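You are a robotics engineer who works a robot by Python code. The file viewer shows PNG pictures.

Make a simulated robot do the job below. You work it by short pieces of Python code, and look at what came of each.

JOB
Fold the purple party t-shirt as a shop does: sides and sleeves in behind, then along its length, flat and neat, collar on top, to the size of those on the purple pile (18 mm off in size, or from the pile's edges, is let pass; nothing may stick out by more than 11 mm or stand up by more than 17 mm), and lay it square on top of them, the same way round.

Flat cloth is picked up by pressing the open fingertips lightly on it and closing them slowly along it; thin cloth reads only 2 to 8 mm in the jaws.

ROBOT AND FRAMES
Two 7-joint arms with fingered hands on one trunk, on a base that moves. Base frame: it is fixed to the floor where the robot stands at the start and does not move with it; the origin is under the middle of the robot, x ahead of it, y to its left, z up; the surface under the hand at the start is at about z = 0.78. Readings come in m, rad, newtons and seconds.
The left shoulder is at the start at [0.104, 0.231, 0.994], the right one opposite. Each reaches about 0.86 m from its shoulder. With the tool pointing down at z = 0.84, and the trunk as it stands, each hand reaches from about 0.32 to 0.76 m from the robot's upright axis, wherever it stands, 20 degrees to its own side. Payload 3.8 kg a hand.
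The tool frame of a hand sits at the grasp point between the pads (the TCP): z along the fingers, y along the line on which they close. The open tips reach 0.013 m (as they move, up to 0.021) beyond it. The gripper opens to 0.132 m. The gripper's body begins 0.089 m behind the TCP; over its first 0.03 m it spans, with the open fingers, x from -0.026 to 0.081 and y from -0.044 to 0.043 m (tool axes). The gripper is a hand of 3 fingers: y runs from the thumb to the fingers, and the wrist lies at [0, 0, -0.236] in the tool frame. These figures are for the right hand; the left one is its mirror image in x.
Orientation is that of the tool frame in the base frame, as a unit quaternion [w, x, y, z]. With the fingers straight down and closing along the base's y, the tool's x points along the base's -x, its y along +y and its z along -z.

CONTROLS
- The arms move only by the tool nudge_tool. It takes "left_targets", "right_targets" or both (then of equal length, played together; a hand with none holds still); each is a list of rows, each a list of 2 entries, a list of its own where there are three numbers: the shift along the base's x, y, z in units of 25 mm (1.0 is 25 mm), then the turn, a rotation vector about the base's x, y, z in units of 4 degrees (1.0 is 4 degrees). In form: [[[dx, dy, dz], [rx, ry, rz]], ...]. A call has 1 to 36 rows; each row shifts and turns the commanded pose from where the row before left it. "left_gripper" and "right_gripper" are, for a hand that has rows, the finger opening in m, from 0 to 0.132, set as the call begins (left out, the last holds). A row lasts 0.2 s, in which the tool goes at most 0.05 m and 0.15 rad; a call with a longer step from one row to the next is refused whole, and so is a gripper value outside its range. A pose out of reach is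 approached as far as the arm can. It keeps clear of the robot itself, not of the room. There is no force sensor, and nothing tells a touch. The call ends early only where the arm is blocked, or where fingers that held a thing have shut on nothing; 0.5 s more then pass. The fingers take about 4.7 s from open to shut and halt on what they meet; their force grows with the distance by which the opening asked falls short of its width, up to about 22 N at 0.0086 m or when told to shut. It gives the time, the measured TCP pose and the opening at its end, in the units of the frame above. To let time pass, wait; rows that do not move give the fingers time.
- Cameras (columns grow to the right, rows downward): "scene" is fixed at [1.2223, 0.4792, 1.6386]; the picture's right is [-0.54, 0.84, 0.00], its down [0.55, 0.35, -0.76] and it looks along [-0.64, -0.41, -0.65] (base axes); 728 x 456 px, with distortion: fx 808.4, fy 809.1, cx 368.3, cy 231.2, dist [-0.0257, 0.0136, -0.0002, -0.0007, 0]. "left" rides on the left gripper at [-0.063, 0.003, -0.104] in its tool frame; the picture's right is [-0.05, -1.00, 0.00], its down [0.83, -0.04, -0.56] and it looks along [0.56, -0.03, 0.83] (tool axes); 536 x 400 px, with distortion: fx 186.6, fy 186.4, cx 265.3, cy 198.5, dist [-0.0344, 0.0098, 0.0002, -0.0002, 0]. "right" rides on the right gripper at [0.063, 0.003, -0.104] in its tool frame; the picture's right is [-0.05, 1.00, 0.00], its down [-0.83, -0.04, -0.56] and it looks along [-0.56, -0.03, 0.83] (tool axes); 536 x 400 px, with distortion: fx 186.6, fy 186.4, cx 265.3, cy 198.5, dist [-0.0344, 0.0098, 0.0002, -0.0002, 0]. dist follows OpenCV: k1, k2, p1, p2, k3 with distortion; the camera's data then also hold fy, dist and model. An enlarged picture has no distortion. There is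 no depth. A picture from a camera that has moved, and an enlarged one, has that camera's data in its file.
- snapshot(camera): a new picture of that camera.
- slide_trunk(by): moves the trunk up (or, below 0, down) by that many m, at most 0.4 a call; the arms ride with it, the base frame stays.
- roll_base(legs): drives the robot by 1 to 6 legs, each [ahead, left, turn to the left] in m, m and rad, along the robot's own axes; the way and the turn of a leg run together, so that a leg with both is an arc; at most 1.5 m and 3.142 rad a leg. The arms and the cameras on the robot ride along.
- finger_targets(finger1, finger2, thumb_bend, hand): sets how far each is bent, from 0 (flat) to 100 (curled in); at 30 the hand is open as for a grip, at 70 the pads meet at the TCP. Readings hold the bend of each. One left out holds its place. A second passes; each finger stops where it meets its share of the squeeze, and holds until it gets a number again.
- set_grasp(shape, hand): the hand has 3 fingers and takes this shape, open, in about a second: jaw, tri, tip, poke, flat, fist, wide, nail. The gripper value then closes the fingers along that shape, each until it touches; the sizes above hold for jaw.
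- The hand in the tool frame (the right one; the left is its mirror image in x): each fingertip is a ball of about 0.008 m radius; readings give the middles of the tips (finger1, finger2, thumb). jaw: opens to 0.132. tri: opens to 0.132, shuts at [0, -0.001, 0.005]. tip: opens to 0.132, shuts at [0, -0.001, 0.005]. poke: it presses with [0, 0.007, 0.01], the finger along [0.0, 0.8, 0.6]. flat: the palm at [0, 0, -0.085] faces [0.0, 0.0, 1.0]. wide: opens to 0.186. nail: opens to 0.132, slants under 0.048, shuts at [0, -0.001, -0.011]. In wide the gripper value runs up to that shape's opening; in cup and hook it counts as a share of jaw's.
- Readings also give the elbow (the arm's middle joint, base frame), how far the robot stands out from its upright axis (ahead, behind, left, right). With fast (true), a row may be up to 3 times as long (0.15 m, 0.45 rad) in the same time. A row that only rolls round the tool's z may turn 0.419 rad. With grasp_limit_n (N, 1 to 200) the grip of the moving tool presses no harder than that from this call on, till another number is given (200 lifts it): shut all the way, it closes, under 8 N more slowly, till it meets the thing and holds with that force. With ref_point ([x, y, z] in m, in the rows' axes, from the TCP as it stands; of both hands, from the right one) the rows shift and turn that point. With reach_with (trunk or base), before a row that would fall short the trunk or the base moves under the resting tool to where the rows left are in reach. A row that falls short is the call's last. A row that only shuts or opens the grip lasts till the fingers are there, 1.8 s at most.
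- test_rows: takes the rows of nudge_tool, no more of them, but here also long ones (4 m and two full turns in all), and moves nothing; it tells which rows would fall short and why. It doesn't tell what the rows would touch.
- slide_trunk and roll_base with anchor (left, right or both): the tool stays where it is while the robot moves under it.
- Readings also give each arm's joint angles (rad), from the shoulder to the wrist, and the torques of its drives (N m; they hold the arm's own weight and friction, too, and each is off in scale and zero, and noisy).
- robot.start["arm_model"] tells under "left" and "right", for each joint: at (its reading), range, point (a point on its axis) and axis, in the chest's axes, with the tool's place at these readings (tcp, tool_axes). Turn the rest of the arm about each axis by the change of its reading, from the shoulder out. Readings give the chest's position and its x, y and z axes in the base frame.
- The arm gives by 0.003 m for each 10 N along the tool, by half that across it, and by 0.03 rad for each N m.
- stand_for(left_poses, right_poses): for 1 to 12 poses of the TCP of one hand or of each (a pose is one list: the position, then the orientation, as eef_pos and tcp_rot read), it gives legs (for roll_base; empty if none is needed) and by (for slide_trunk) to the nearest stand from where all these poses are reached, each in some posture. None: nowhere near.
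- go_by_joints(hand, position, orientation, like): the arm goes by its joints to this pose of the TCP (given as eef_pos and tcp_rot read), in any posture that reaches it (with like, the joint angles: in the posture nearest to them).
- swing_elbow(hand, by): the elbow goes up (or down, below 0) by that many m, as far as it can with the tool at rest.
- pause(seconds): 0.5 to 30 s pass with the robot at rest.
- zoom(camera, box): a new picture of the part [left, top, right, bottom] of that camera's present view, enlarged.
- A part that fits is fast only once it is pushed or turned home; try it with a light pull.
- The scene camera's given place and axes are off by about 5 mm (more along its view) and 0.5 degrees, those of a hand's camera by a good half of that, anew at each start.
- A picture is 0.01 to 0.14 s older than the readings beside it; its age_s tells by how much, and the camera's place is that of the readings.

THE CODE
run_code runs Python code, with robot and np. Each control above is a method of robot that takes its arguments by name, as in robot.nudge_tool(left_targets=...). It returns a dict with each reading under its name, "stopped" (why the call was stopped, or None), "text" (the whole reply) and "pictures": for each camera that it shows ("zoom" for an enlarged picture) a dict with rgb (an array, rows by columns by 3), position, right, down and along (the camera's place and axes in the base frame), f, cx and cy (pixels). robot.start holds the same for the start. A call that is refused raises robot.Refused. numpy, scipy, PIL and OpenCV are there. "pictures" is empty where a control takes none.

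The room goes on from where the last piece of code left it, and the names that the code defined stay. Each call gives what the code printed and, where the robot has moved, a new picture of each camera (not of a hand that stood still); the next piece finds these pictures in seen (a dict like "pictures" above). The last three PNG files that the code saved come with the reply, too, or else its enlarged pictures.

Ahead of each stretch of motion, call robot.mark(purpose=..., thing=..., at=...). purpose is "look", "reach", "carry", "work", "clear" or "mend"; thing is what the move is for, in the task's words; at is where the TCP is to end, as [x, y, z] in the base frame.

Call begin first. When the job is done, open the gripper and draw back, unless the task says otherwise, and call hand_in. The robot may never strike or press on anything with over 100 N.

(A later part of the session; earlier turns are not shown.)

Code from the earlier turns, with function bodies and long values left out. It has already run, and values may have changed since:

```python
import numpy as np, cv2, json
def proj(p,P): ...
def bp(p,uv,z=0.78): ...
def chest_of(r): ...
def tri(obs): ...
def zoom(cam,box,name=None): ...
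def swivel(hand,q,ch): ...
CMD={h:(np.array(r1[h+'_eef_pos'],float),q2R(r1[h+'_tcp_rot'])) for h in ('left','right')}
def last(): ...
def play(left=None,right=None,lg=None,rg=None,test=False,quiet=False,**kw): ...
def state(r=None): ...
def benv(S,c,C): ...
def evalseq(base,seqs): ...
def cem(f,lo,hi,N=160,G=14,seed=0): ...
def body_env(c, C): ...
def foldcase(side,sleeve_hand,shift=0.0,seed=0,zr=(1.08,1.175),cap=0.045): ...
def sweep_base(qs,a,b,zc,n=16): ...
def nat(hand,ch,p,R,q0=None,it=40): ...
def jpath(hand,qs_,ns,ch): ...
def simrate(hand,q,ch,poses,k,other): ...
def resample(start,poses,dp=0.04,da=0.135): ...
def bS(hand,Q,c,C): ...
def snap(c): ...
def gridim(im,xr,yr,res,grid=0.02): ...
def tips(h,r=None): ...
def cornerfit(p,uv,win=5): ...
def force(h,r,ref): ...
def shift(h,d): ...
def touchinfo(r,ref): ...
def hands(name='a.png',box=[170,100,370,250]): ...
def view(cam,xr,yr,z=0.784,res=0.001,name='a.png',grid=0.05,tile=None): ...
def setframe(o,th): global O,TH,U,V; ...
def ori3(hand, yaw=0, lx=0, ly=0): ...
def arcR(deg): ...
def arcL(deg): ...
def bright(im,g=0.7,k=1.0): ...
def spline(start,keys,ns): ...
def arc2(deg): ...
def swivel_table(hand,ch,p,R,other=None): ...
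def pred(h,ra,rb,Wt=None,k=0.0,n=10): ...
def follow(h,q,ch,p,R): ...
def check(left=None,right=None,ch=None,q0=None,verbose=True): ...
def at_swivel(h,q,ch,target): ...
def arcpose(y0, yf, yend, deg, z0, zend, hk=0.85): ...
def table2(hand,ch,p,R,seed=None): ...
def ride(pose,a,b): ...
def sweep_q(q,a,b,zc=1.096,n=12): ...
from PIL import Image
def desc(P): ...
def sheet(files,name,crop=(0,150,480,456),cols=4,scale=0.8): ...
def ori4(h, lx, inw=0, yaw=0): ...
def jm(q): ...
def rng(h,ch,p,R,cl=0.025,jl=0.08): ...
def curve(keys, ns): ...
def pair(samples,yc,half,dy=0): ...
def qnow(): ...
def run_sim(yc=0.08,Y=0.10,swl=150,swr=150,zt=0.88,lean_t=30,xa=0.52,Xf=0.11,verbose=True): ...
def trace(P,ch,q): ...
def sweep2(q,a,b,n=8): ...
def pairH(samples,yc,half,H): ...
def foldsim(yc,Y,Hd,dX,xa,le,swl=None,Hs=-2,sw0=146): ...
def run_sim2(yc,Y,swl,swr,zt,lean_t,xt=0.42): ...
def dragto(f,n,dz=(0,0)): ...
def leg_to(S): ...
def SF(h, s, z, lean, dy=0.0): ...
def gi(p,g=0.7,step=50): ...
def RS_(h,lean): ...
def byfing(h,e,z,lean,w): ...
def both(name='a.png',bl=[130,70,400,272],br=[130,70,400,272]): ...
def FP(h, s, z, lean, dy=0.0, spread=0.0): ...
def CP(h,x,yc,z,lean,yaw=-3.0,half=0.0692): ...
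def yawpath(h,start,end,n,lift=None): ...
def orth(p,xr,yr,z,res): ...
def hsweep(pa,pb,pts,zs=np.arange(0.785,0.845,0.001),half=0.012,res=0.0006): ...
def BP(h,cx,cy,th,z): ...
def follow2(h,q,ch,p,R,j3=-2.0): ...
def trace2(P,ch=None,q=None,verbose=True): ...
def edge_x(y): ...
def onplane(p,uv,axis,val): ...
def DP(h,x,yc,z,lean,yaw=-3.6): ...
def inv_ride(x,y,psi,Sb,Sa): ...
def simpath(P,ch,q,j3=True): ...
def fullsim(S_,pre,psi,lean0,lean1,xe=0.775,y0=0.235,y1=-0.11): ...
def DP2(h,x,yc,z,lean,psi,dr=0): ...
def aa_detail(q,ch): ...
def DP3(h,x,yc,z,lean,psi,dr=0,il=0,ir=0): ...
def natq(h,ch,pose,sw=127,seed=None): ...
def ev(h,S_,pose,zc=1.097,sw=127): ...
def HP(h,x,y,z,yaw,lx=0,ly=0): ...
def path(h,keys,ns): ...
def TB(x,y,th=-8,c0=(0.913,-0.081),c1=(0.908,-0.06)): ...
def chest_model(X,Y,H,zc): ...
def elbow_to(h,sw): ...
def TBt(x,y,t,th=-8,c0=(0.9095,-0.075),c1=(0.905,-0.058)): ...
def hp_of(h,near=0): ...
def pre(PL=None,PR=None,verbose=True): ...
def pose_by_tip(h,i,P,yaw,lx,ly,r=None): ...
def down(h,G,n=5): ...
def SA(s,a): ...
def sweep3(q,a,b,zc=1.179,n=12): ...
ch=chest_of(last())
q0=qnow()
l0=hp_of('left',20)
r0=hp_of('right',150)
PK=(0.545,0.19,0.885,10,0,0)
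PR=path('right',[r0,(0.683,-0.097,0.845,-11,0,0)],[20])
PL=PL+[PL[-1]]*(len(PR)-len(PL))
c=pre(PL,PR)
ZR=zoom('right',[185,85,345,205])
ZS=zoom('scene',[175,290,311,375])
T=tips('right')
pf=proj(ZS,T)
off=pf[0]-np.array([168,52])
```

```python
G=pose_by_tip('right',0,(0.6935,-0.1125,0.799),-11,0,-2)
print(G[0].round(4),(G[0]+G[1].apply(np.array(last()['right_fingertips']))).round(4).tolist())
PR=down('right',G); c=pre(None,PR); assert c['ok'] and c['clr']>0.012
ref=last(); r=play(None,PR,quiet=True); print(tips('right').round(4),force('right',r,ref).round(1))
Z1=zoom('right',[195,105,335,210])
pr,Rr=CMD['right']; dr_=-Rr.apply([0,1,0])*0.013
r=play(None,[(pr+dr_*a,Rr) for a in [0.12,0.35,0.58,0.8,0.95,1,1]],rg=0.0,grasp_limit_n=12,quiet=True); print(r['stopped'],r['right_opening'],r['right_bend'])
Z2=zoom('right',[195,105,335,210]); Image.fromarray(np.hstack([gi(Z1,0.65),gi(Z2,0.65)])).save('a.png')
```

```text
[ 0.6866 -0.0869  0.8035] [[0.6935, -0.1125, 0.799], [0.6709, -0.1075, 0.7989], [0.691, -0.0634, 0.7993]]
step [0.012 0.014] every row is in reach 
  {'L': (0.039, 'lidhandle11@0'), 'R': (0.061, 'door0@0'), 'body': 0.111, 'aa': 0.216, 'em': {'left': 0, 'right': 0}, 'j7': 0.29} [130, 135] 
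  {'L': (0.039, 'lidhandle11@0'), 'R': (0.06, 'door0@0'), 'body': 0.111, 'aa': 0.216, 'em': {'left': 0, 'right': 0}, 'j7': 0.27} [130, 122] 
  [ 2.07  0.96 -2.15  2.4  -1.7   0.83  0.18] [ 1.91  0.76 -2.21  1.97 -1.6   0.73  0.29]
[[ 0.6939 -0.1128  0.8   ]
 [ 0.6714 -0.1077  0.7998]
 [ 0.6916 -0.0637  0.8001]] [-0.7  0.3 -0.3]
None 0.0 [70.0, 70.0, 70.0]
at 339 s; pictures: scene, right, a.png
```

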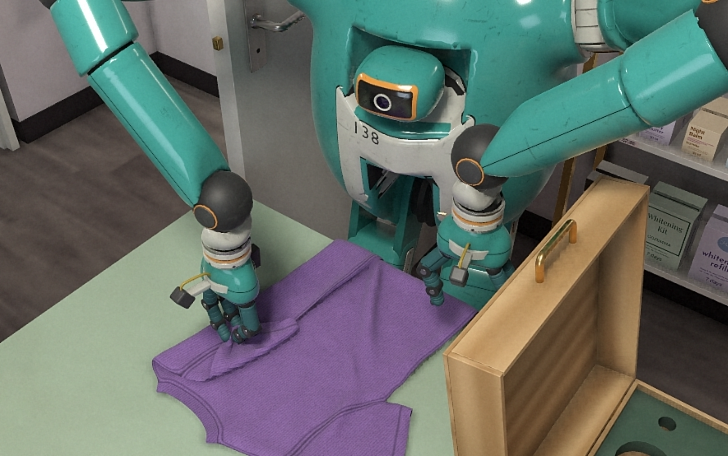

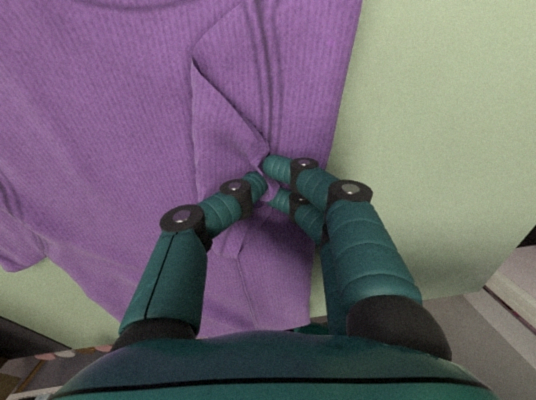

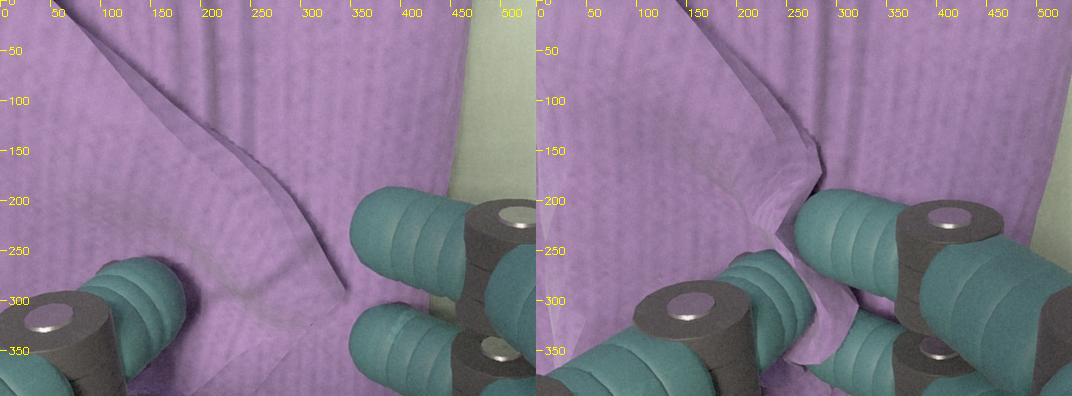

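```python
r0=hp_of('right'); print(np.round(r0,3))
PR=path('right',[r0,(0.697,-0.058,0.83,-14,0,-6),(0.714,-0.02,0.846,-21,0,-16),(0.73,0.012,0.83,-27,0,-26),(0.737,0.026,0.81,-30,0,-32)],[3,3,3,3])
c=pre(None,PR); assert c['ok'] and c['clr']>0.012 and c['aa']>0.02
robot.mark(purpose='mend',thing='left sleeve of the purple party t-shirt',at=[0.737,0.026,0.81])
r=play(None,PR); state()
ZR=zoom('right',[165,70,385,235]); Image.fromarray(gi(ZR,0.65)).save('a.png'); zoom('scene',[140,280,380,430],'b.png')
```

```text
[  0.689  -0.074   0.803 -11.     -0.     -2.   ]
step [0.017 0.078] every row is in reach 
  {'L': (0.039, 'lidhandle11@0'), 'R': (0.06, 'door0@10'), 'body': 0.062, 'aa': 0.076, 'em': {'left': 0, 'right': 0}, 'j7': 0.32} [130, 138] 
  {'L': (0.039, 'lidhandle11@0'), 'R': (0.06, 'door0@0'), 'body': 0.07, 'aa': 0.076, 'em': {'left': 0, 'right': 0}, 'j7': 0.36} [130, 126] 
  [ 2.07  0.96 -2.15  2.4  -1.7   0.83  0.18] [ 1.85  0.07 -2.15  1.04 -1.13  1.41  0.29]
stopped None t 341.5
left [0.5455, 0.19, 0.8852] [-0.002, -0.087, 0.996, -0.001] open 0.0601 bend [52.0, 52.0, 52.0] elbow [0.518, 0.4082, 1.3251]
   q [2.068, 0.956, -2.152, 2.396, -1.696, 0.829, 0.175] tau [11.26, 1.5, 3.81, -0.63, -0.06, -0.09, 0.05]
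right [0.7379, 0.0255, 0.8107] [0.265, 0.929, -0.248, 0.074] open 0.0 bend [70.0, 71.0, 70.0] elbow [0.643, -0.071, 1.1892]
   q [1.845, 0.08, -2.131, 1.044, -1.148, 1.415, 0.295] tau [17.45, 5.24, 3.51, -2.46, -0.02, 0.61, -0.05]
robot x, y, heading [0.2889, -0.0094, 0.184]; stands out [0.53, 0.28, 0.45, 0.32]; chest position [0.2796, -0.0103, 1.179]; chest axes [[0.9725, 0.1772, -0.1513], [-0.1793, 0.9838, 0.0], [0.1488, 0.0271, 0.9885]]; trunk travel left (down, up) [-0.476, 0.006]; 
left sw 130 (0.039, 'lidhandle11') body 0.111 err mm [0.5 0.  0.2] deg [-0.1  0.2 -0. ]
right sw 137 (0.06, 'door0') body 0.063 err mm [ 0.9 -0.5  0.7] deg [ 0.1 -0.3  0.2]
arm-arm 0.075
at 342 s; pictures: scene, right, a.png, b.png
```

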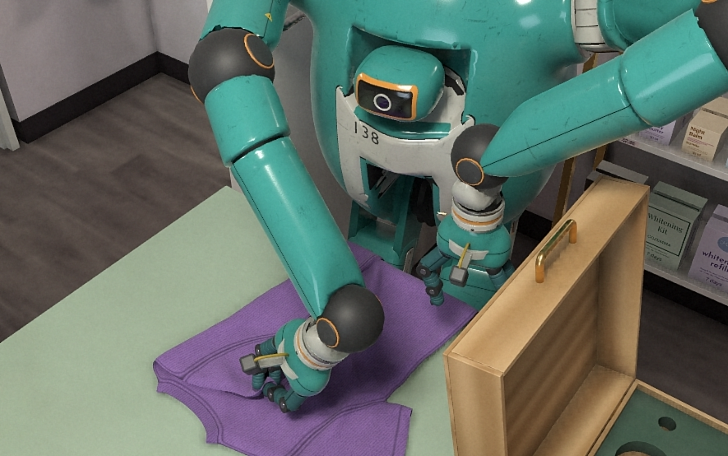

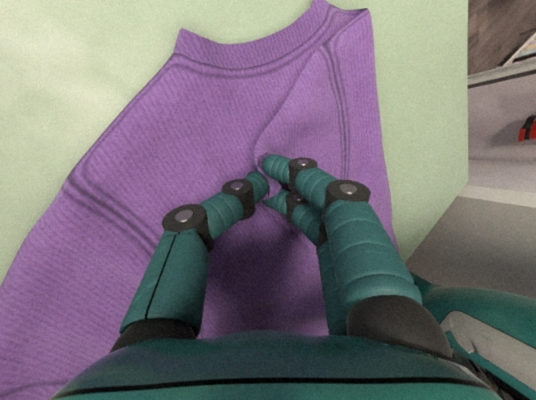

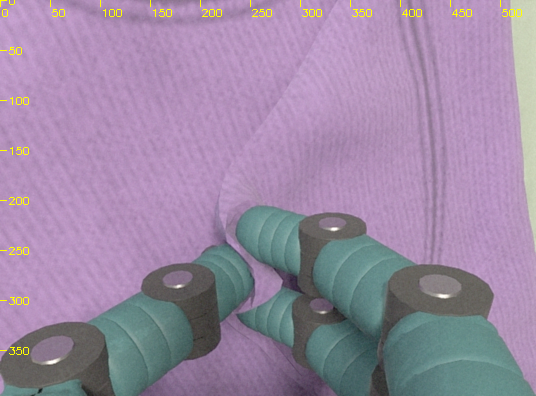

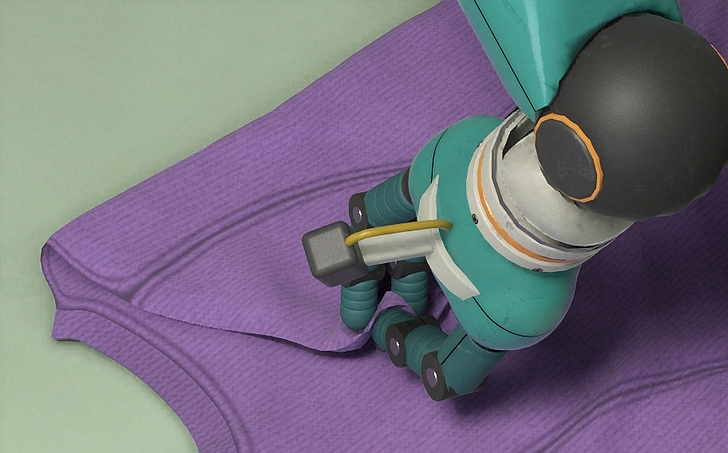

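```python
r0=hp_of('right')
PR=path('right',[r0,(0.746,0.048,0.813,-30,0,-29),(0.75,0.075,0.83,-28,3,-22),(0.75,0.16,0.86,-21,11,-7),(0.744,0.219,0.835,-16,15,0)],[4,3,5,5])
c=pre(None,PR); assert c['ok'] and c['clr']>0.012 and c['aa']>0.012 and c['body']>0.015
robot.mark(purpose='mend',thing='right sleeve of the purple party t-shirt',at=[0.744,0.222,0.795])
r=play(None,PR,rg=0.028); state()
ZR=zoom('right',[185,85,345,205]); Image.fromarray(cv2.resize(gi(ZR,0.7),(804,600))).save('a.png')
_=view('scene',(0.40,0.90),(-0.2,0.3),z=0.786,res=0.0006,name='b.png')
```

```text
step [0.02  0.069] every row is in reach 
  {'L': (0.039, 'lidhandle11@0'), 'R': (0.036, 'lid13@16'), 'body': 0.041, 'aa': 0.029, 'em': {'left': 0, 'right': 0}, 'j7': 0.31} [130, 132] 
  {'L': (0.039, 'lidhandle11@0'), 'R': (0.036, 'lid13@16'), 'body': 0.047, 'aa': 0.029, 'em': {'left': 0, 'right': 0}, 'j7': 0.34} [130, 122] 
  [ 2.07  0.96 -2.15  2.4  -1.7   0.83  0.18] [ 1.94 -0.03 -1.99  1.02 -1.33  0.98  0.29]
stopped None t 349.0
left [0.5455, 0.1899, 0.8852] [-0.002, -0.087, 0.996, -0.001] open 0.0601 bend [52.0, 52.0, 52.0] elbow [0.518, 0.4082, 1.3251]
   q [2.068, 0.955, -2.152, 2.396, -1.696, 0.829, 0.173] tau [11.15, 1.43, 3.84, -0.59, -0.04, -0.07, 0.03]
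right [0.7448, 0.2188, 0.8362] [-0.019, 0.981, -0.14, 0.129] open 0.029 bend [62.0, 62.0, 61.0] elbow [0.6169, -0.0329, 1.2121]
   q [1.948, -0.028, -1.998, 1.016, -1.311, 0.979, 0.293] tau [16.03, 6.27, 3.8, -2.71, -0.16, -0.05, -0.07]
robot x, y, heading [0.2889, -0.0094, 0.184]; stands out [0.54, 0.28, 0.45, 0.32]; chest position [0.2795, -0.0103, 1.1791]; chest axes [[0.9726, 0.1772, -0.1506], [-0.1793, 0.9838, 0.0], [0.1482, 0.027, 0.9886]]; trunk travel left (down, up) [-0.476, 0.006]; 
left sw 130 (0.039, 'lidhandle11') body 0.11 err mm [ 0.5 -0.1  0.2] deg [-0.1  0.2 -0. ]
right sw 133 (0.035, 'lid13') body 0.04 err mm [ 0.8 -0.2  1.2] deg [ 0.1  0.  -0.2]
arm-arm 0.03
at 349 s; pictures: scene, right, a.png, b.png
```

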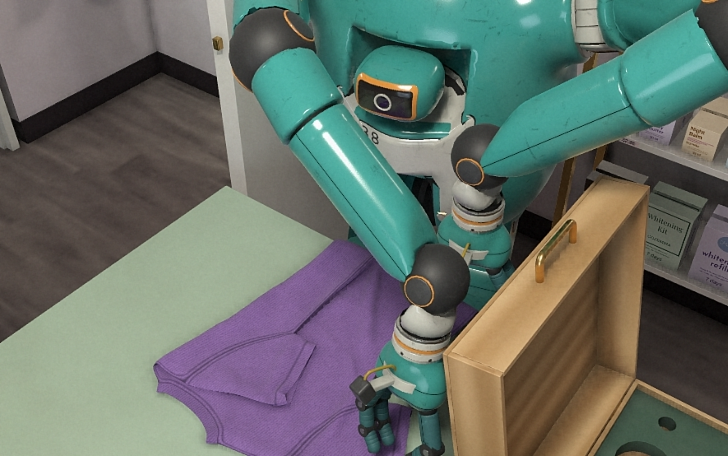

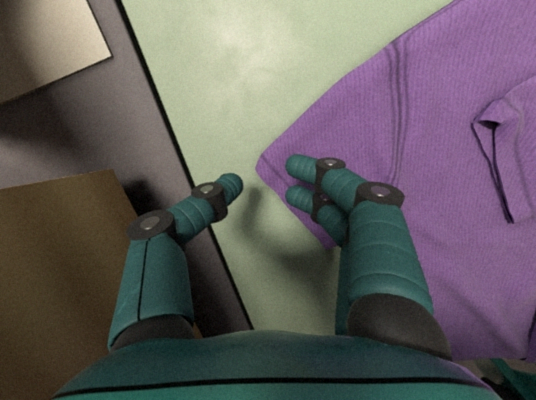

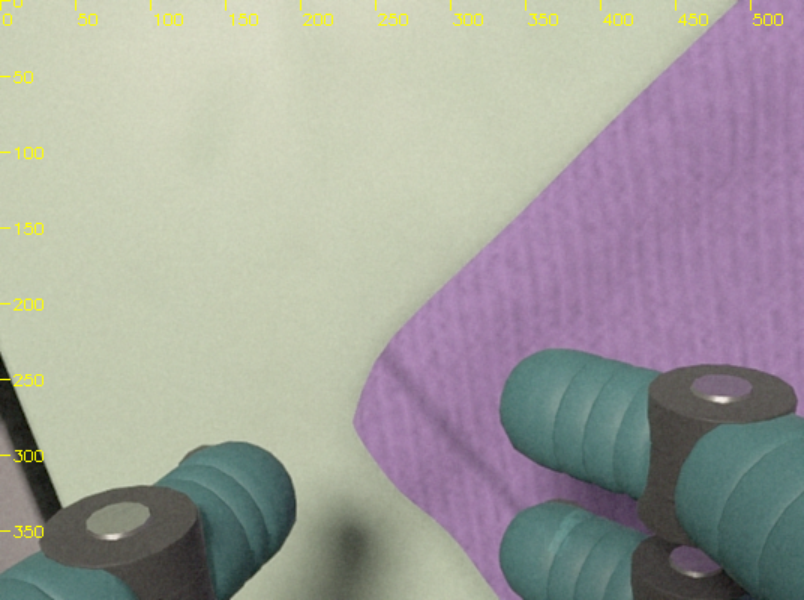

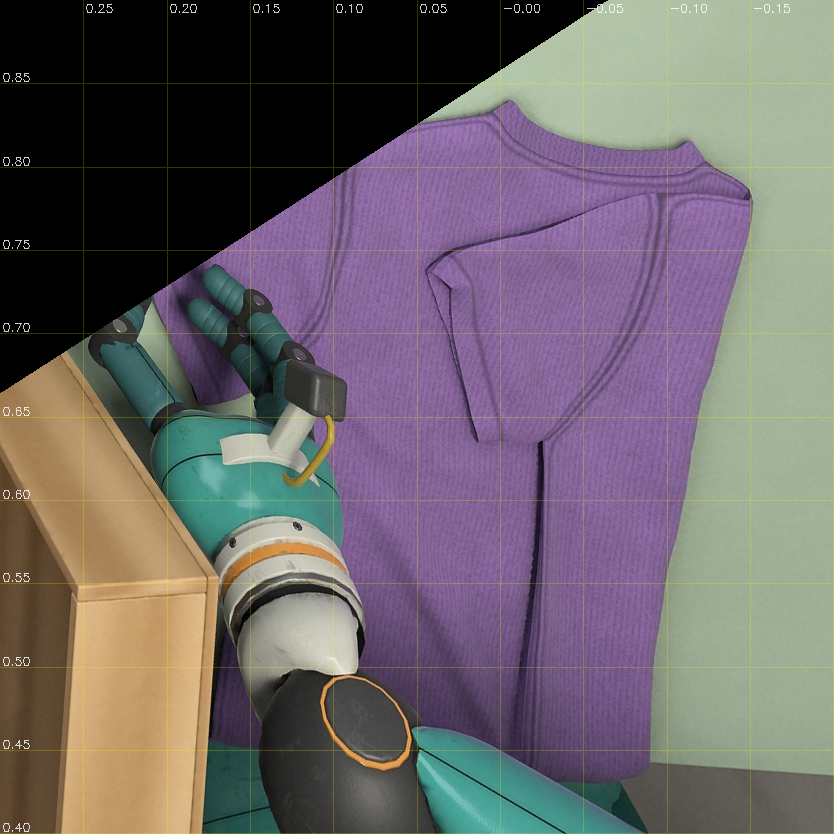

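```python
for z in (0.784,0.788): print(bp(ZR,[(236,278),(256,235),(290,340),(400,88)],z).round(4).tolist())
tp=bp(ZR,[(236,278)],0.786)[0]; u_=np.array([np.cos(np.radians(74)),np.sin(np.radians(74)),0])
P=tp+u_*0.0095; P[2]=0.7895
G=pose_by_tip('right',2,P,-16,6,-4.5)
print(G[0].round(4),(G[0]+G[1].apply(np.array(last()['right_fingertips']))).round(4).tolist())
PR=down('right',G); c=pre(None,PR); assert c['ok'] and c['clr']>0.012 and c['aa']>0.012
ref=last(); r=play(None,PR,quiet=True); print(tips('right').round(4),force('right',r,ref).round(1)); state()
Z1=zoom('right',[195,105,335,210]); Image.fromarray(gi(Z1,0.65)).save('a.png')
```

```text
[[0.7527, 0.2313, 0.784], [0.7622, 0.222, 0.784], [0.7308, 0.2223, 0.784], [0.7851, 0.1757, 0.784]]
[[0.7532, 0.2305, 0.788], [0.7625, 0.2215, 0.788], [0.7319, 0.2218, 0.788], [0.7848, 0.1763, 0.788]]
[0.7485 0.2185 0.7943] [[0.7538, 0.1938, 0.7921], [0.7317, 0.1999, 0.7887], [0.7556, 0.2401, 0.7895]]
step [0.011 0.072] every row is in reach 
  {'L': (0.039, 'lidhandle11@0'), 'R': (0.019, 'lid13@2'), 'body': 0.006, 'aa': 0.038, 'em': {'left': 0, 'right': 0}, 'j7': 0.2} [130, 124] 
  {'L': (0.039, 'lidhandle11@0'), 'R': (0.019, 'lid13@2'), 'body': 0.006, 'aa': 0.038, 'em': {'left': 0, 'right': 0}, 'j7': 0.2} [130, 124] 
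  [ 2.07  0.96 -2.15  2.4  -1.7   0.83  0.17] [ 1.74 -0.22 -1.94  0.48 -1.19  1.19 -0.09]
[[0.7545 0.1931 0.7945]
 [0.7325 0.1993 0.7912]
 [0.7564 0.2394 0.792 ]] [0.2 0.  3.9]
left sw 130 (0.04, 'lidhandle11') body 0.11 err mm [ 0.5 -0.1  0.3] deg [-0.1  0.2 -0. ]
right sw 124 (0.022, 'lid13') body 0.008 err mm [ 0.8 -0.7  2.5] deg [ 0.1 -0.1 -0. ]
arm-arm 0.043
at 350 s; pictures: scene, right, a.png
```

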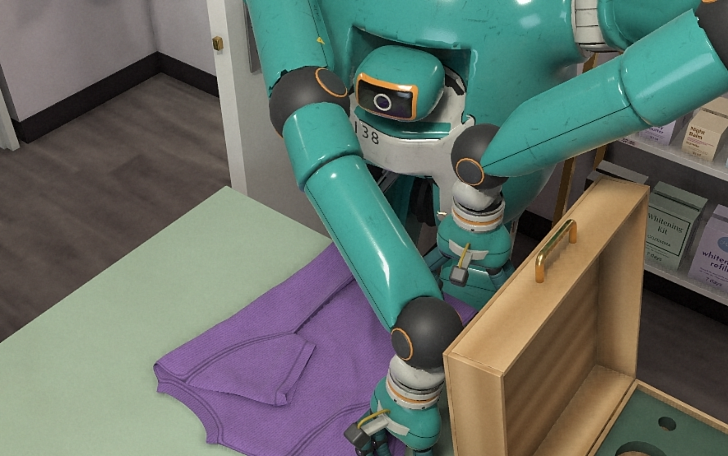

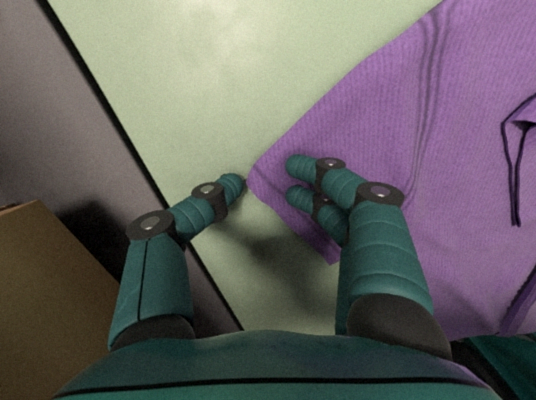

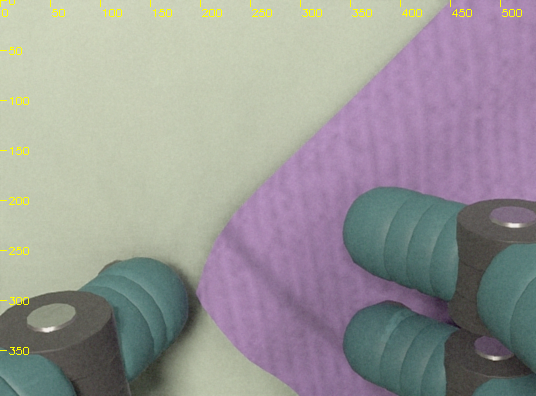

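```python
pr,Rr=CMD['right']; dr_=Rr.apply([0,1,0])*0.013; dr_[2]=0.0008
r=play(None,[(pr+dr_*a,Rr) for a in [0.12,0.35,0.58,0.8,0.95,1,1]],rg=0.0,grasp_limit_n=12,quiet=True); print(r['stopped'],r['right_opening'],r['right_bend'],tips('right').round(4))
Z2=zoom('right',[195,105,335,210]); Image.fromarray(gi(Z2,0.65)).save('a.png')
```

```text
None 0.0 [72.0, 70.0, 70.0] [[0.7565 0.1998 0.7948]
 [0.7326 0.2026 0.7915]
 [0.7478 0.2125 0.7933]]
at 352 s; pictures: scene, right, a.png
```

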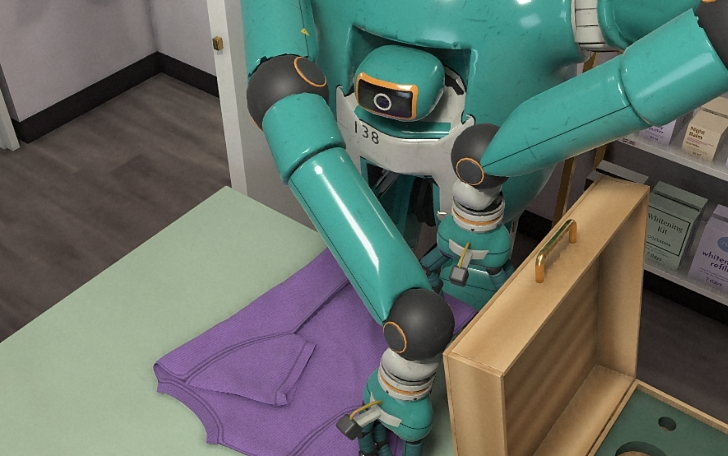

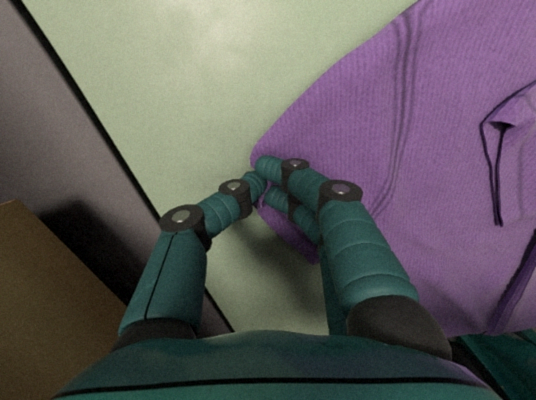

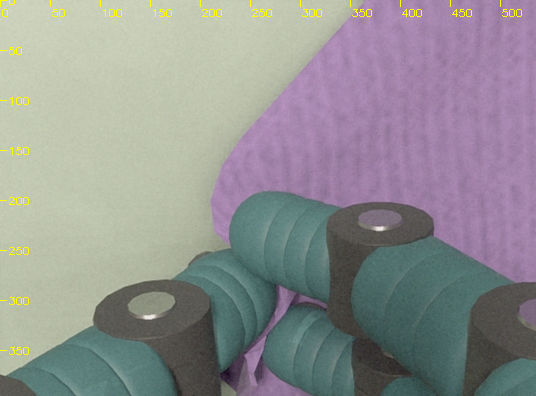

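```python
r0=hp_of('right'); print(np.round(r0,4))
PR=path('right',[r0,(0.743,0.20,0.815,-16,8,0),(0.739,0.182,0.845,-15,10,7)],[3,3])
c=pre(None,PR); assert c['ok'] and c['clr']>0.012 and c['aa']>0.012
robot.mark(purpose='mend',thing='right sleeve of the purple party t-shirt',at=[0.678,-0.10,0.81])
r=play(None,PR); 
Z2=zoom('right',[175,85,375,235]); Image.fromarray(cv2.resize(gi(Z2,0.65),(804,600))).save('a.png'); zoom('scene',[300,376,428,456],'b.png')
```

```text
[  0.7449   0.206    0.7951 -16.       6.      -4.5   ]
step [0.014 0.047] every row is in reach 
  {'L': (0.04, 'lidhandle11@0'), 'R': (0.039, 'lid13@0'), 'body': 0.032, 'aa': 0.044, 'em': {'left': 0, 'right': 0}, 'j7': 0.32} [130, 131] 
  {'L': (0.04, 'lidhandle11@0'), 'R': (0.039, 'lid13@0'), 'body': 0.032, 'aa': 0.044, 'em': {'left': 0, 'right': 0}, 'j7': 0.32} [130, 131] 
  [ 2.07  0.96 -2.15  2.4  -1.7   0.83  0.17] [ 1.96  0.2  -1.98  1.32 -1.35  0.81  0.32]
stopped None t 353.9
left [0.5453, 0.1899, 0.8849] [-0.003, -0.087, 0.996, -0.001] open 0.0601 bend [52.0, 52.0, 52.0] elbow [0.517, 0.4081, 1.325]
   q [2.066, 0.955, -2.152, 2.395, -1.695, 0.829, 0.173] tau [11.64, 1.1, 3.83, -0.39, -0.08, 0.08, 0.08]
right [0.7397, 0.181, 0.8459] [-0.072, 0.986, -0.132, 0.078] open 0.0 bend [73.0, 71.0, 70.0] elbow [0.6501, -0.0901, 1.2439]
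   q [1.97, 0.201, -1.997, 1.319, -1.332, 0.805, 0.321] tau [16.98, 6.16, 4.69, -2.63, 0.04, 0.02, -0.05]
robot x, y, heading [0.2889, -0.0095, 0.184]; stands out [0.53, 0.28, 0.45, 0.31]; chest position [0.2792, -0.0103, 1.1791]; chest axes [[0.9727, 0.1773, -0.1499], [-0.1793, 0.9838, 0.0], [0.1475, 0.0269, 0.9887]]; trunk travel left (down, up) [-0.476, 0.006];
at 354 s; pictures: scene, right, a.png, b.png
```

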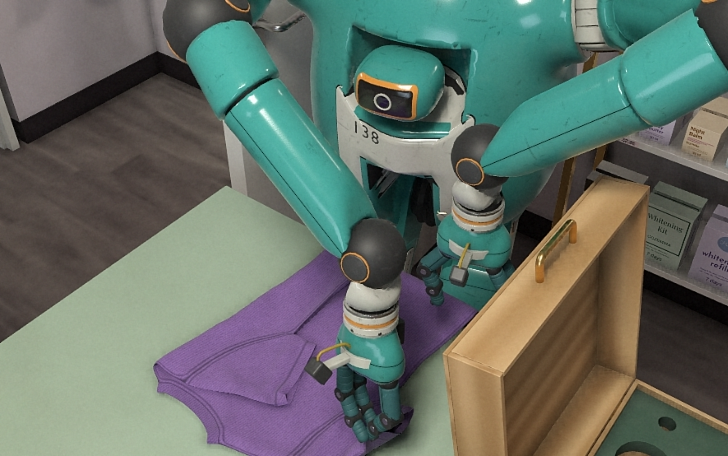

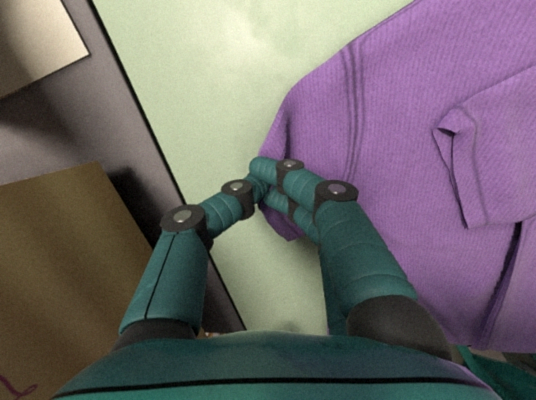

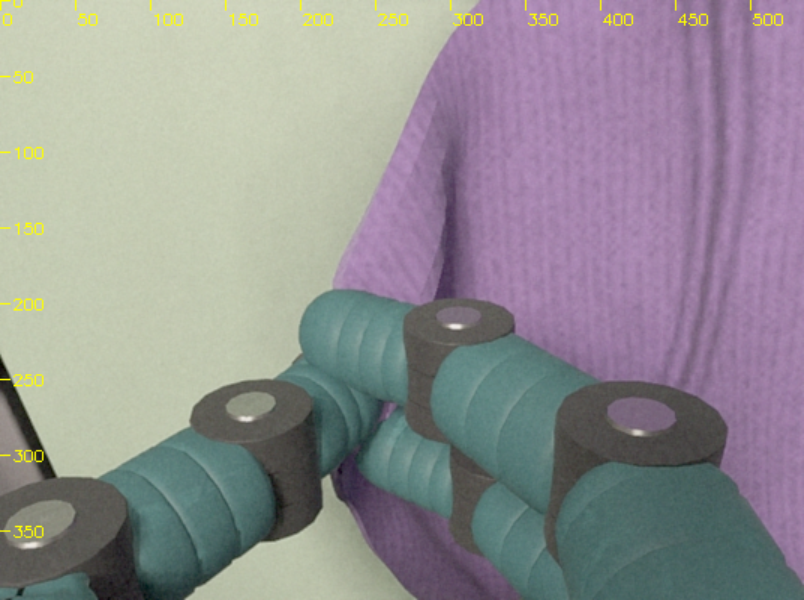

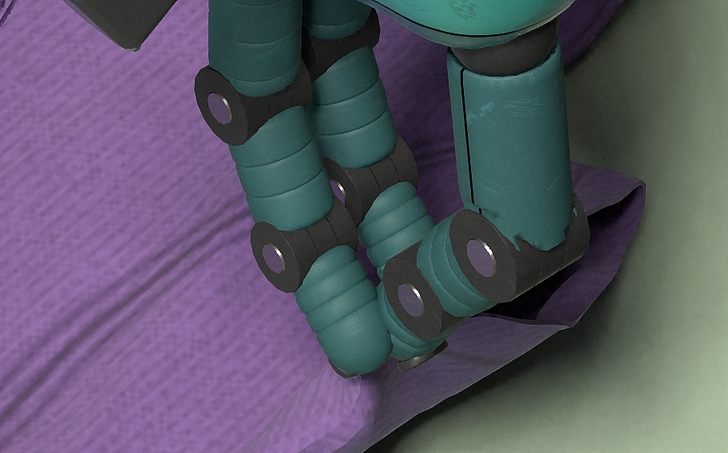

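```python
C_=np.array([0.824,-0.05]); th2=np.radians(-11.5); Ua=-np.array([np.cos(th2),np.sin(th2)]); Va=np.array([-np.sin(th2),np.cos(th2)])
def AL(al,ac): return tuple(C_+al*Ua+ac*Va)
r0=hp_of('right'); print(((np.array(r0[:2])-C_)@Ua).round(3),((np.array(r0[:2])-C_)@Va).round(3))
PR=path('right',[r0,(*AL(0.13,0.11),0.915,-13,10,24),(*AL(0.13,0.005),0.90,-11,8,40),(*AL(0.13,-0.045),0.85,-9,6,50),(*AL(0.13,-0.062),0.818,-8,5,55)],[6,6,4,3])
c=pre(None,PR); assert c['ok'] and c['clr']>0.012 and c['aa']>0.012
r=play(None,PR); state()
_=view('scene',(0.40,0.90),(-0.2,0.3),z=0.787,res=0.0006,name='b.png'); zoom('scene',[140,250,440,440],'a.png')
```

```text
0.13 0.21
step [0.025 0.05 ] every row is in reach 
  {'L': (0.039, 'lidhandle11@0'), 'R': (0.05, 'door1@18'), 'body': 0.095, 'aa': 0.05, 'em': {'left': 0, 'right': 0}, 'j7': 0.79} [130, 127] 
  {'L': (0.039, 'lidhandle11@0'), 'R': (0.05, 'door1@18'), 'body': 0.096, 'aa': 0.05, 'em': {'left': 0, 'right': 0}, 'j7': 0.67} [130, 128] 
  [ 2.07  0.96 -2.15  2.4  -1.7   0.83  0.17] [ 1.3   1.3  -1.94  2.   -2.57 -0.23  0.53]
stopped None t 358.0
left [0.5456, 0.1898, 0.8851] [-0.002, -0.087, 0.996, -0.001] open 0.0601 bend [52.0, 52.0, 52.0] elbow [0.5181, 0.405, 1.328]
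   q [2.08, 0.948, -2.168, 2.395, -1.695, 0.815, 0.176] tau [11.79, 1.21, 3.81, -0.41, -0.06, 0.04, 0.05]
right [0.6842, -0.0857, 0.8194] [-0.464, 0.884, -0.062, 0.01] open 0.0 bend [73.0, 71.0, 70.0] elbow [0.5981, -0.4599, 1.1819]
   q [1.347, 1.297, -2.002, 1.998, -2.461, -0.246, 0.424] tau [10.61, 6.45, 4.93, 1.33, 0.11, -0.68, -0.02]
robot x, y, heading [0.2889, -0.0095, 0.184]; stands out [0.43, 0.28, 0.44, 0.58]; chest position [0.2795, -0.0108, 1.1791]; chest axes [[0.9726, 0.1773, -0.1502], [-0.1793, 0.9838, 0.0001], [0.1478, 0.0268, 0.9886]]; trunk travel left (down, up) [-0.476, 0.006]; 
left sw 131 (0.04, 'lidhandle11') body 0.111 err mm [ 0.6 -0.2  0.1] deg [-0.1  0.2 -0. ]
right sw 129 (0.051, 'door1') body 0.21 err mm [-0.  -0.9  1.4] deg [ 0.1 -0.  -0. ]
arm-arm 0.269
at 358 s; pictures: scene, right, b.png, a.png
```

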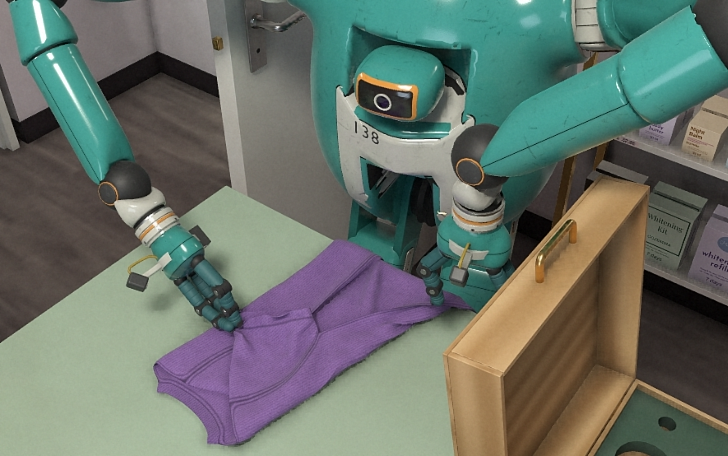

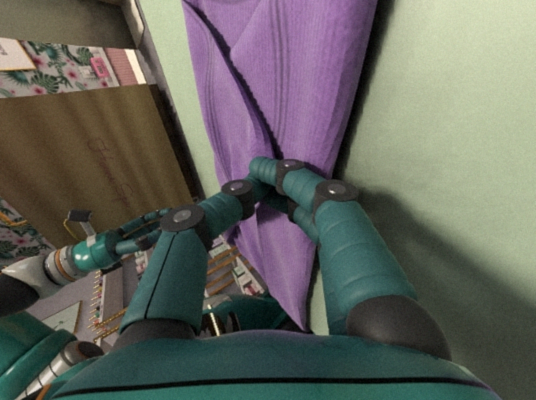

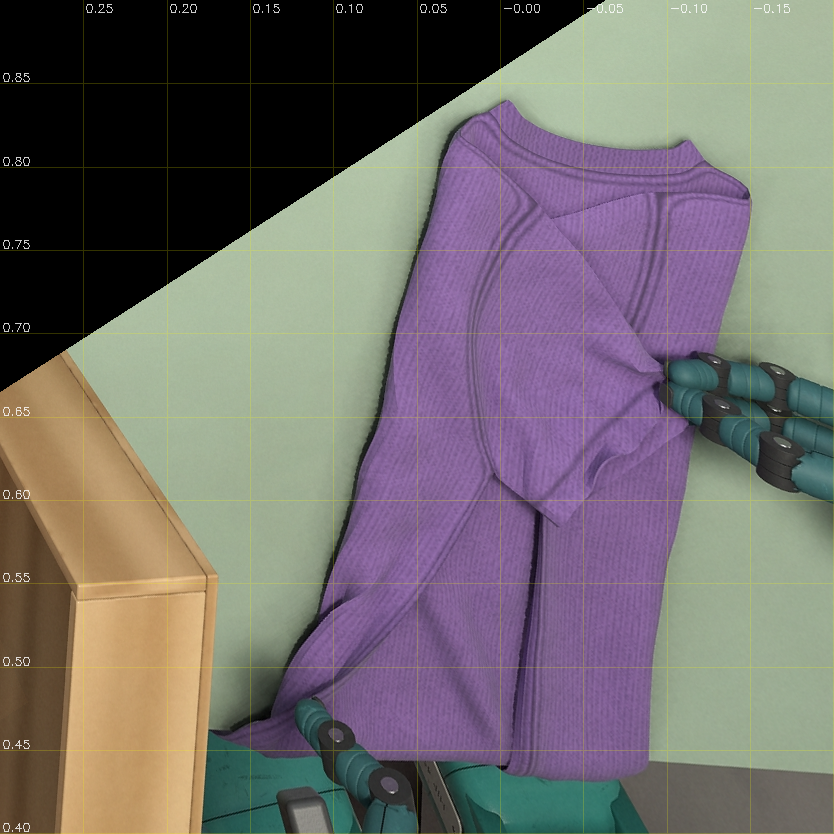

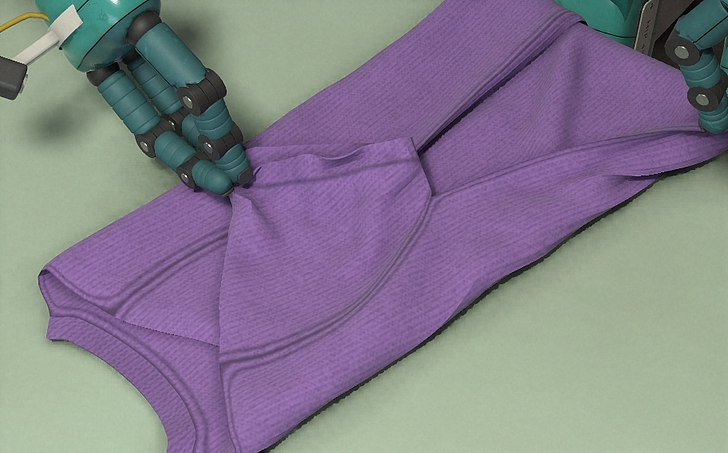

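```python
print(last()['t'])
r0=hp_of('right'); l0=hp_of('left')
pR=AL(0.068,-0.004); pL=np.array(AL(0.265,-0.002))+[0.003,-0.008]; print(pR,pL)
PR=path('right',[r0,(r0[0],r0[1]-0.004,0.825,-8,5,55),(r0[0]+0.008,r0[1]-0.025,0.86,-9,4,46),(0.73,-0.07,0.875,-11,2,18),(*pR,0.83,-11.5,0,0)],[4,4,7,7])
PL=path('left',[l0,l0,(0.553,0.11,0.875,0,0,0),(*pL,0.83,-11.5,0,0)],[6,8,8])
c=pre(PL,PR); assert c['ok'] and c['clr']>0.012 and c['aa']>0.012
robot.mark(purpose='mend',thing='purple party t-shirt',at=[float(pR[0]),float(pR[1]),0.797])
r=play(PL,PR,lg=0.122,rg=0.122); state()
_=view('scene',(0.40,0.90),(-0.2,0.3),z=0.787,res=0.0006,name='b.png')
```

```text
358.0
(np.float64(0.7565676483481147), np.float64(-0.040362679278113905)) [ 0.56692122 -0.00712735]
step [0.019 0.079] right hand would fall short: row 12, 13, 14, 15, 16, 17, 18, 19, 20, 22 (row 12: joint 3, 5 at its end (1 is at the shoulder); short by 0.004 m and 0.035 rad; another posture of the arm reaches the last pose; with reach_with the robot looks for a place from which the rows are in reach) 
  {'L': (0.041, 'lidhandle11@0'), 'R': (0.051, 'door1@0'), 'body': 0.064, 'aa': 0.06, 'em': {'left': 0, 'right': 0.0316}, 'j7': 1.46} [126, 141] 
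  {'L': (0.03, 'lidhandle10@6'), 'R': (0.048, 'door1@5'), 'body': 0.064, 'aa': 0.06, 'em': {'left': 0, 'right': 0.0315}, 'j7': 1.46} [118, 126] 
  [ 1.99  0.29 -1.94  1.96 -1.58  0.86  0.06] [ 1.99  0.64 -2.25  1.68 -1.17  0.7  -0.08]
Traceback (most recent call last):
  File "code244", line 6, in <module>
    c=pre(PL,PR); assert c['ok'] and c['clr']>0.012 and c['aa']>0.012
                         ^^^^^^^^^^^^^^^^^^^^^^^^^^^^^^^^^^^^^^^^^^^^
AssertionError
at 358 s; pictures: scene
```

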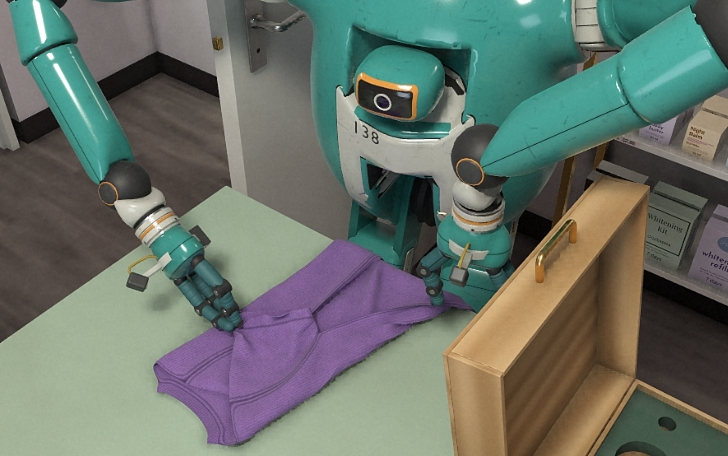

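```python
best=None
for lx1,lx2,dx in [(7,10,0.0),(10,12,0.005),(12,16,0.008),(6,6,0.0),(15,20,0.01)]:
    PR=path('right',[r0,(r0[0],r0[1]-0.003,0.825,-8,5.5,55),(r0[0]+dx,r0[1]-0.008,0.862,-9,lx1,48),(0.715+dx,-0.04,0.885,-11,lx2,22),(*pR,0.83,-11.5,0,0)],[4,4,7,7])
    print(lx1,lx2); c=pre(PL,PR)
```

```text
7 10
step [0.019 0.073] every row is in reach 
  {'L': (0.041, 'lidhandle11@0'), 'R': (0.05, 'door1@2'), 'body': 0.064, 'aa': 0.057, 'em': {'left': 0, 'right': 0}, 'j7': 0.67} [126, 143] 
  {'L': (0.03, 'lidhandle10@6'), 'R': (0.048, 'door1@6'), 'body': 0.064, 'aa': 0.057, 'em': {'left': 0, 'right': 0}, 'j7': 0.95} [118, 125] 
  [ 1.99  0.29 -1.94  1.96 -1.58  0.86  0.06] [ 2.01  0.62 -2.28  1.68 -1.14  0.68 -0.09]
10 12
step [0.019 0.073] every row is in reach 
  {'L': (0.041, 'lidhandle11@0'), 'R': (0.047, 'door1@6'), 'body': 0.064, 'aa': 0.057, 'em': {'left': 0, 'right': 0}, 'j7': 0.55} [126, 131] 
  {'L': (0.03, 'lidhandle10@6'), 'R': (0.047, 'door1@6'), 'body': 0.064, 'aa': 0.057, 'em': {'left': 0, 'right': 0}, 'j7': 0.5} [118, 125] 
  [ 1.99  0.29 -1.94  1.96 -1.58  0.86  0.06] [ 1.88  0.71 -2.09  1.68 -1.33  0.83 -0.01]
12 16
step [0.019 0.081] every row is in reach 
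  {'L': (0.041, 'lidhandle11@0'), 'R': (0.044, 'door1@7'), 'body': 0.064, 'aa': 0.056, 'em': {'left': 0, 'right': 0}, 'j7': 0.53} [126, 119] 
  {'L': (0.03, 'lidhandle10@6'), 'R': (0.045, 'door1@6'), 'body': 0.064, 'aa': 0.056, 'em': {'left': 0, 'right': 0}, 'j7': 0.55} [118, 120] 
  [ 1.99  0.29 -1.94  1.96 -1.58  0.86  0.06] [ 1.73  0.78 -1.86  1.69 -1.48  1.01  0.02]
6 6
step [0.019 0.073] every row is in reach 
  {'L': (0.041, 'lidhandle11@0'), 'R': (0.05, 'door1@2'), 'body': 0.064, 'aa': 0.059, 'em': {'left': 0, 'right': 0}, 'j7': 0.8} [126, 145] 
  {'L': (0.03, 'lidhandle10@6'), 'R': (0.049, 'door1@4'), 'body': 0.064, 'aa': 0.059, 'em': {'left': 0, 'right': 0}, 'j7': 1.03} [118, 126] 
  [ 1.99  0.29 -1.94  1.96 -1.58  0.86  0.06] [ 2.03  0.61 -2.31  1.68 -1.1   0.65 -0.11]
15 20
step [0.019 0.094] every row is in reach 
  {'L': (0.041, 'lidhandle11@0'), 'R': (0.039, 'door1@8'), 'body': 0.064, 'aa': 0.055, 'em': {'left': 0, 'right': 0}, 'j7': 0.48} [126, 106] 
  {'L': (0.03, 'lidhandle10@6'), 'R': (0.039, 'door1@7'), 'body': 0.064, 'aa': 0.055, 'em': {'left': 0, 'right': 0}, 'j7': 0.5} [118, 107] 
  [ 1.99  0.29 -1.94  1.96 -1.58  0.86  0.06] [ 1.56  0.8  -1.62  1.69 -1.62  1.19  0.03]
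at 358 s; pictures: scene
```

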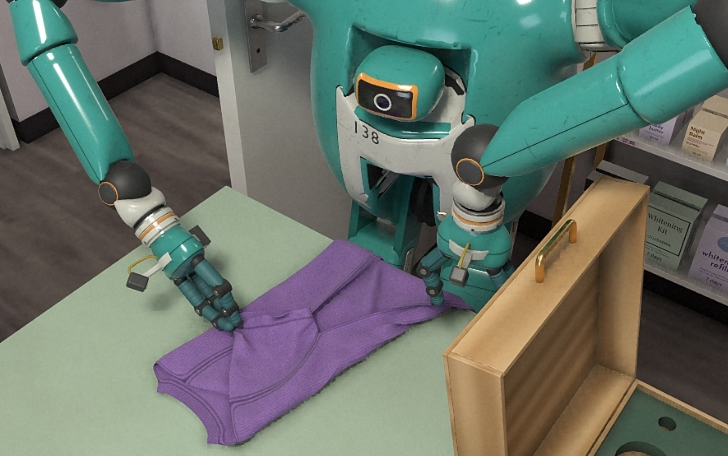

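```python
PR=path('right',[r0,(r0[0],r0[1]-0.006,0.825,-8,7,55),(r0[0]+0.003,r0[1]-0.022,0.858,-9,11,47),(0.72,-0.05,0.885,-11,12,21),(*pR,0.83,-11.5,0,0)],[4,4,7,7])
c=pre(PL,PR); assert c['ok'] and c['clr']>0.012 and c['aa']>0.012
robot.mark(purpose='mend',thing='purple party t-shirt',at=[float(pR[0]),float(pR[1]),0.797])
r=play(PL,PR,lg=0.122,rg=0.122); state()
_=view('scene',(0.40,0.90),(-0.2,0.3),z=0.787,res=0.0006,name='b.png')
```

```text
step [0.019 0.071] every row is in reach 
  {'L': (0.041, 'lidhandle11@0'), 'R': (0.044, 'door1@6'), 'body': 0.064, 'aa': 0.058, 'em': {'left': 0, 'right': 0}, 'j7': 0.52} [126, 131] 
  {'L': (0.03, 'lidhandle10@6'), 'R': (0.044, 'door1@6'), 'body': 0.064, 'aa': 0.058, 'em': {'left': 0, 'right': 0}, 'j7': 0.44} [118, 124] 
  [ 1.99  0.29 -1.94  1.96 -1.58  0.86  0.06] [ 1.88  0.72 -2.07  1.68 -1.34  0.85 -0.01]
stopped None t 363.1
left [0.5675, -0.0071, 0.8304] [-0.002, 0.099, 0.995, 0.002] open 0.1222 bend [33.0, 33.0, 33.0] elbow [0.5969, 0.2178, 1.2601]
   q [1.986, 0.284, -1.934, 1.953, -1.567, 0.866, 0.054] tau [12.12, 3.69, 4.66, -0.81, -0.14, -0.1, 0.09]
right [0.7572, -0.0406, 0.831] [-0.001, 0.995, -0.102, 0.001] open 0.1216 bend [33.0, 33.0, 33.0] elbow [0.6811, -0.2571, 1.2599]
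   q [1.878, 0.719, -2.075, 1.686, -1.337, 0.843, -0.007] tau [17.37, 5.99, 4.53, -0.67, -0.03, -0.04, 0.06]
robot x, y, heading [0.2889, -0.0094, 0.184]; stands out [0.54, 0.28, 0.31, 0.39]; chest position [0.2794, -0.0106, 1.1793]; chest axes [[0.9728, 0.1773, -0.1492], [-0.1793, 0.9838, 0.0], [0.1468, 0.0268, 0.9888]]; trunk travel left (down, up) [-0.476, 0.006]; 
left sw 126 (0.093, 'lidhandle5') body 0.068 err mm [0.6 0.  0.4] deg [0.3 0.2 0.1]
right sw 131 (0.06, 'door0') body 0.158 err mm [ 0.6 -0.2  1. ] deg [ 0.1 -0.1 -0.2]
arm-arm 0.059
at 363 s; pictures: scene, right, left, b.png
```

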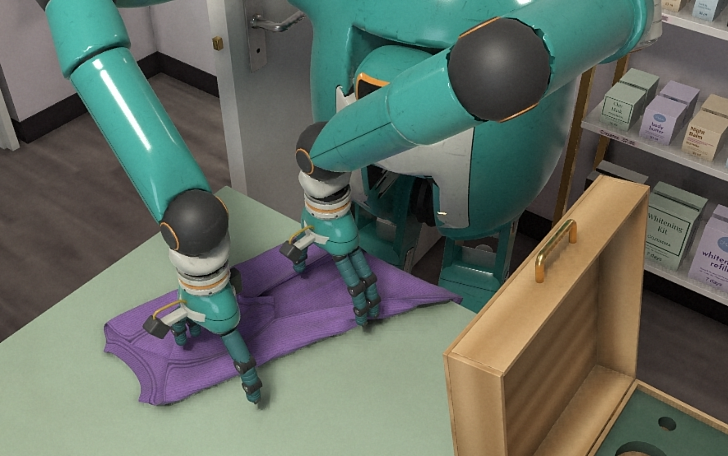

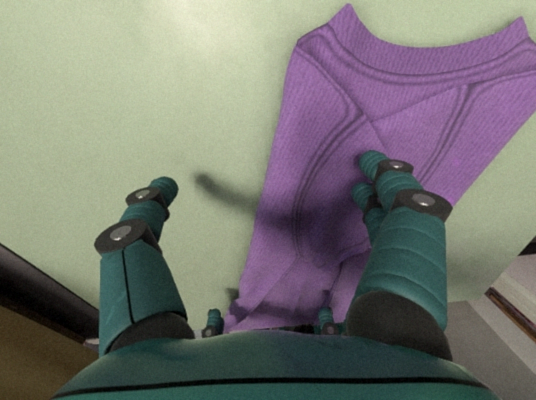

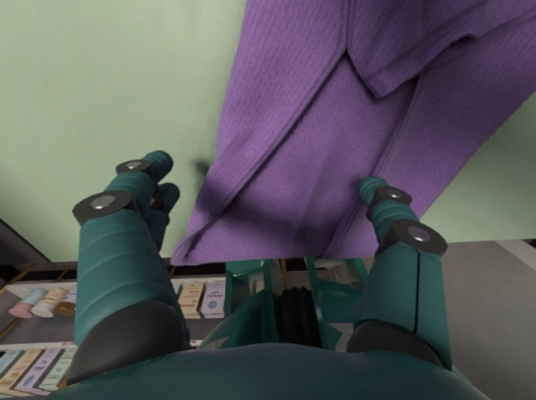

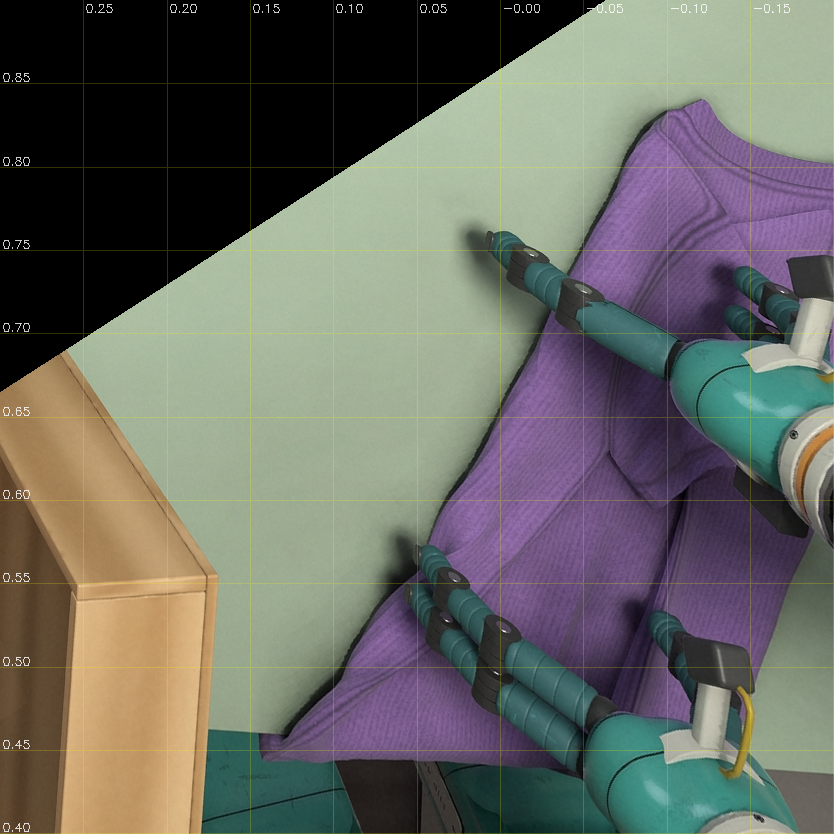

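```python
print(last()['text'][:400])
_=view('scene',(0.40,0.90),(-0.36,0.2),z=0.787,res=0.0006,name='a.png')
_=view('right',(0.50,0.90),(-0.32,0.1),z=0.787,res=0.0005,name='b.png',tile=(140,104))
_=view('left',(0.40,0.72),(-0.25,0.2),z=0.787,res=0.0005,name='c.png',tile=(140,104))
```

```text
t: 363.1
left_eef_pos: [0.5675, -0.0071, 0.8304]
left_tcp_rot: [-0.002, 0.099, 0.995, 0.002]
left_opening: 0.1222
left_shape: jaw
left_bend: [33.0, 33.0, 33.0]
left_fingertips: [[-0.0131, 0.0692, 0.0049], [0.0118, 0.0683, 0.0055], [-0.0002, -0.0707, 0.004]]
left_joint angles: [1.986, 0.284, -1.934, 1.953, -1.567, 0.866, 0.054]
left_joint torques: [12.12, 3.69, 4.66, -0.81, -0.14, -0.1, 0.09]
left_
at 363 s; pictures: a.png, b.png, c.png
```

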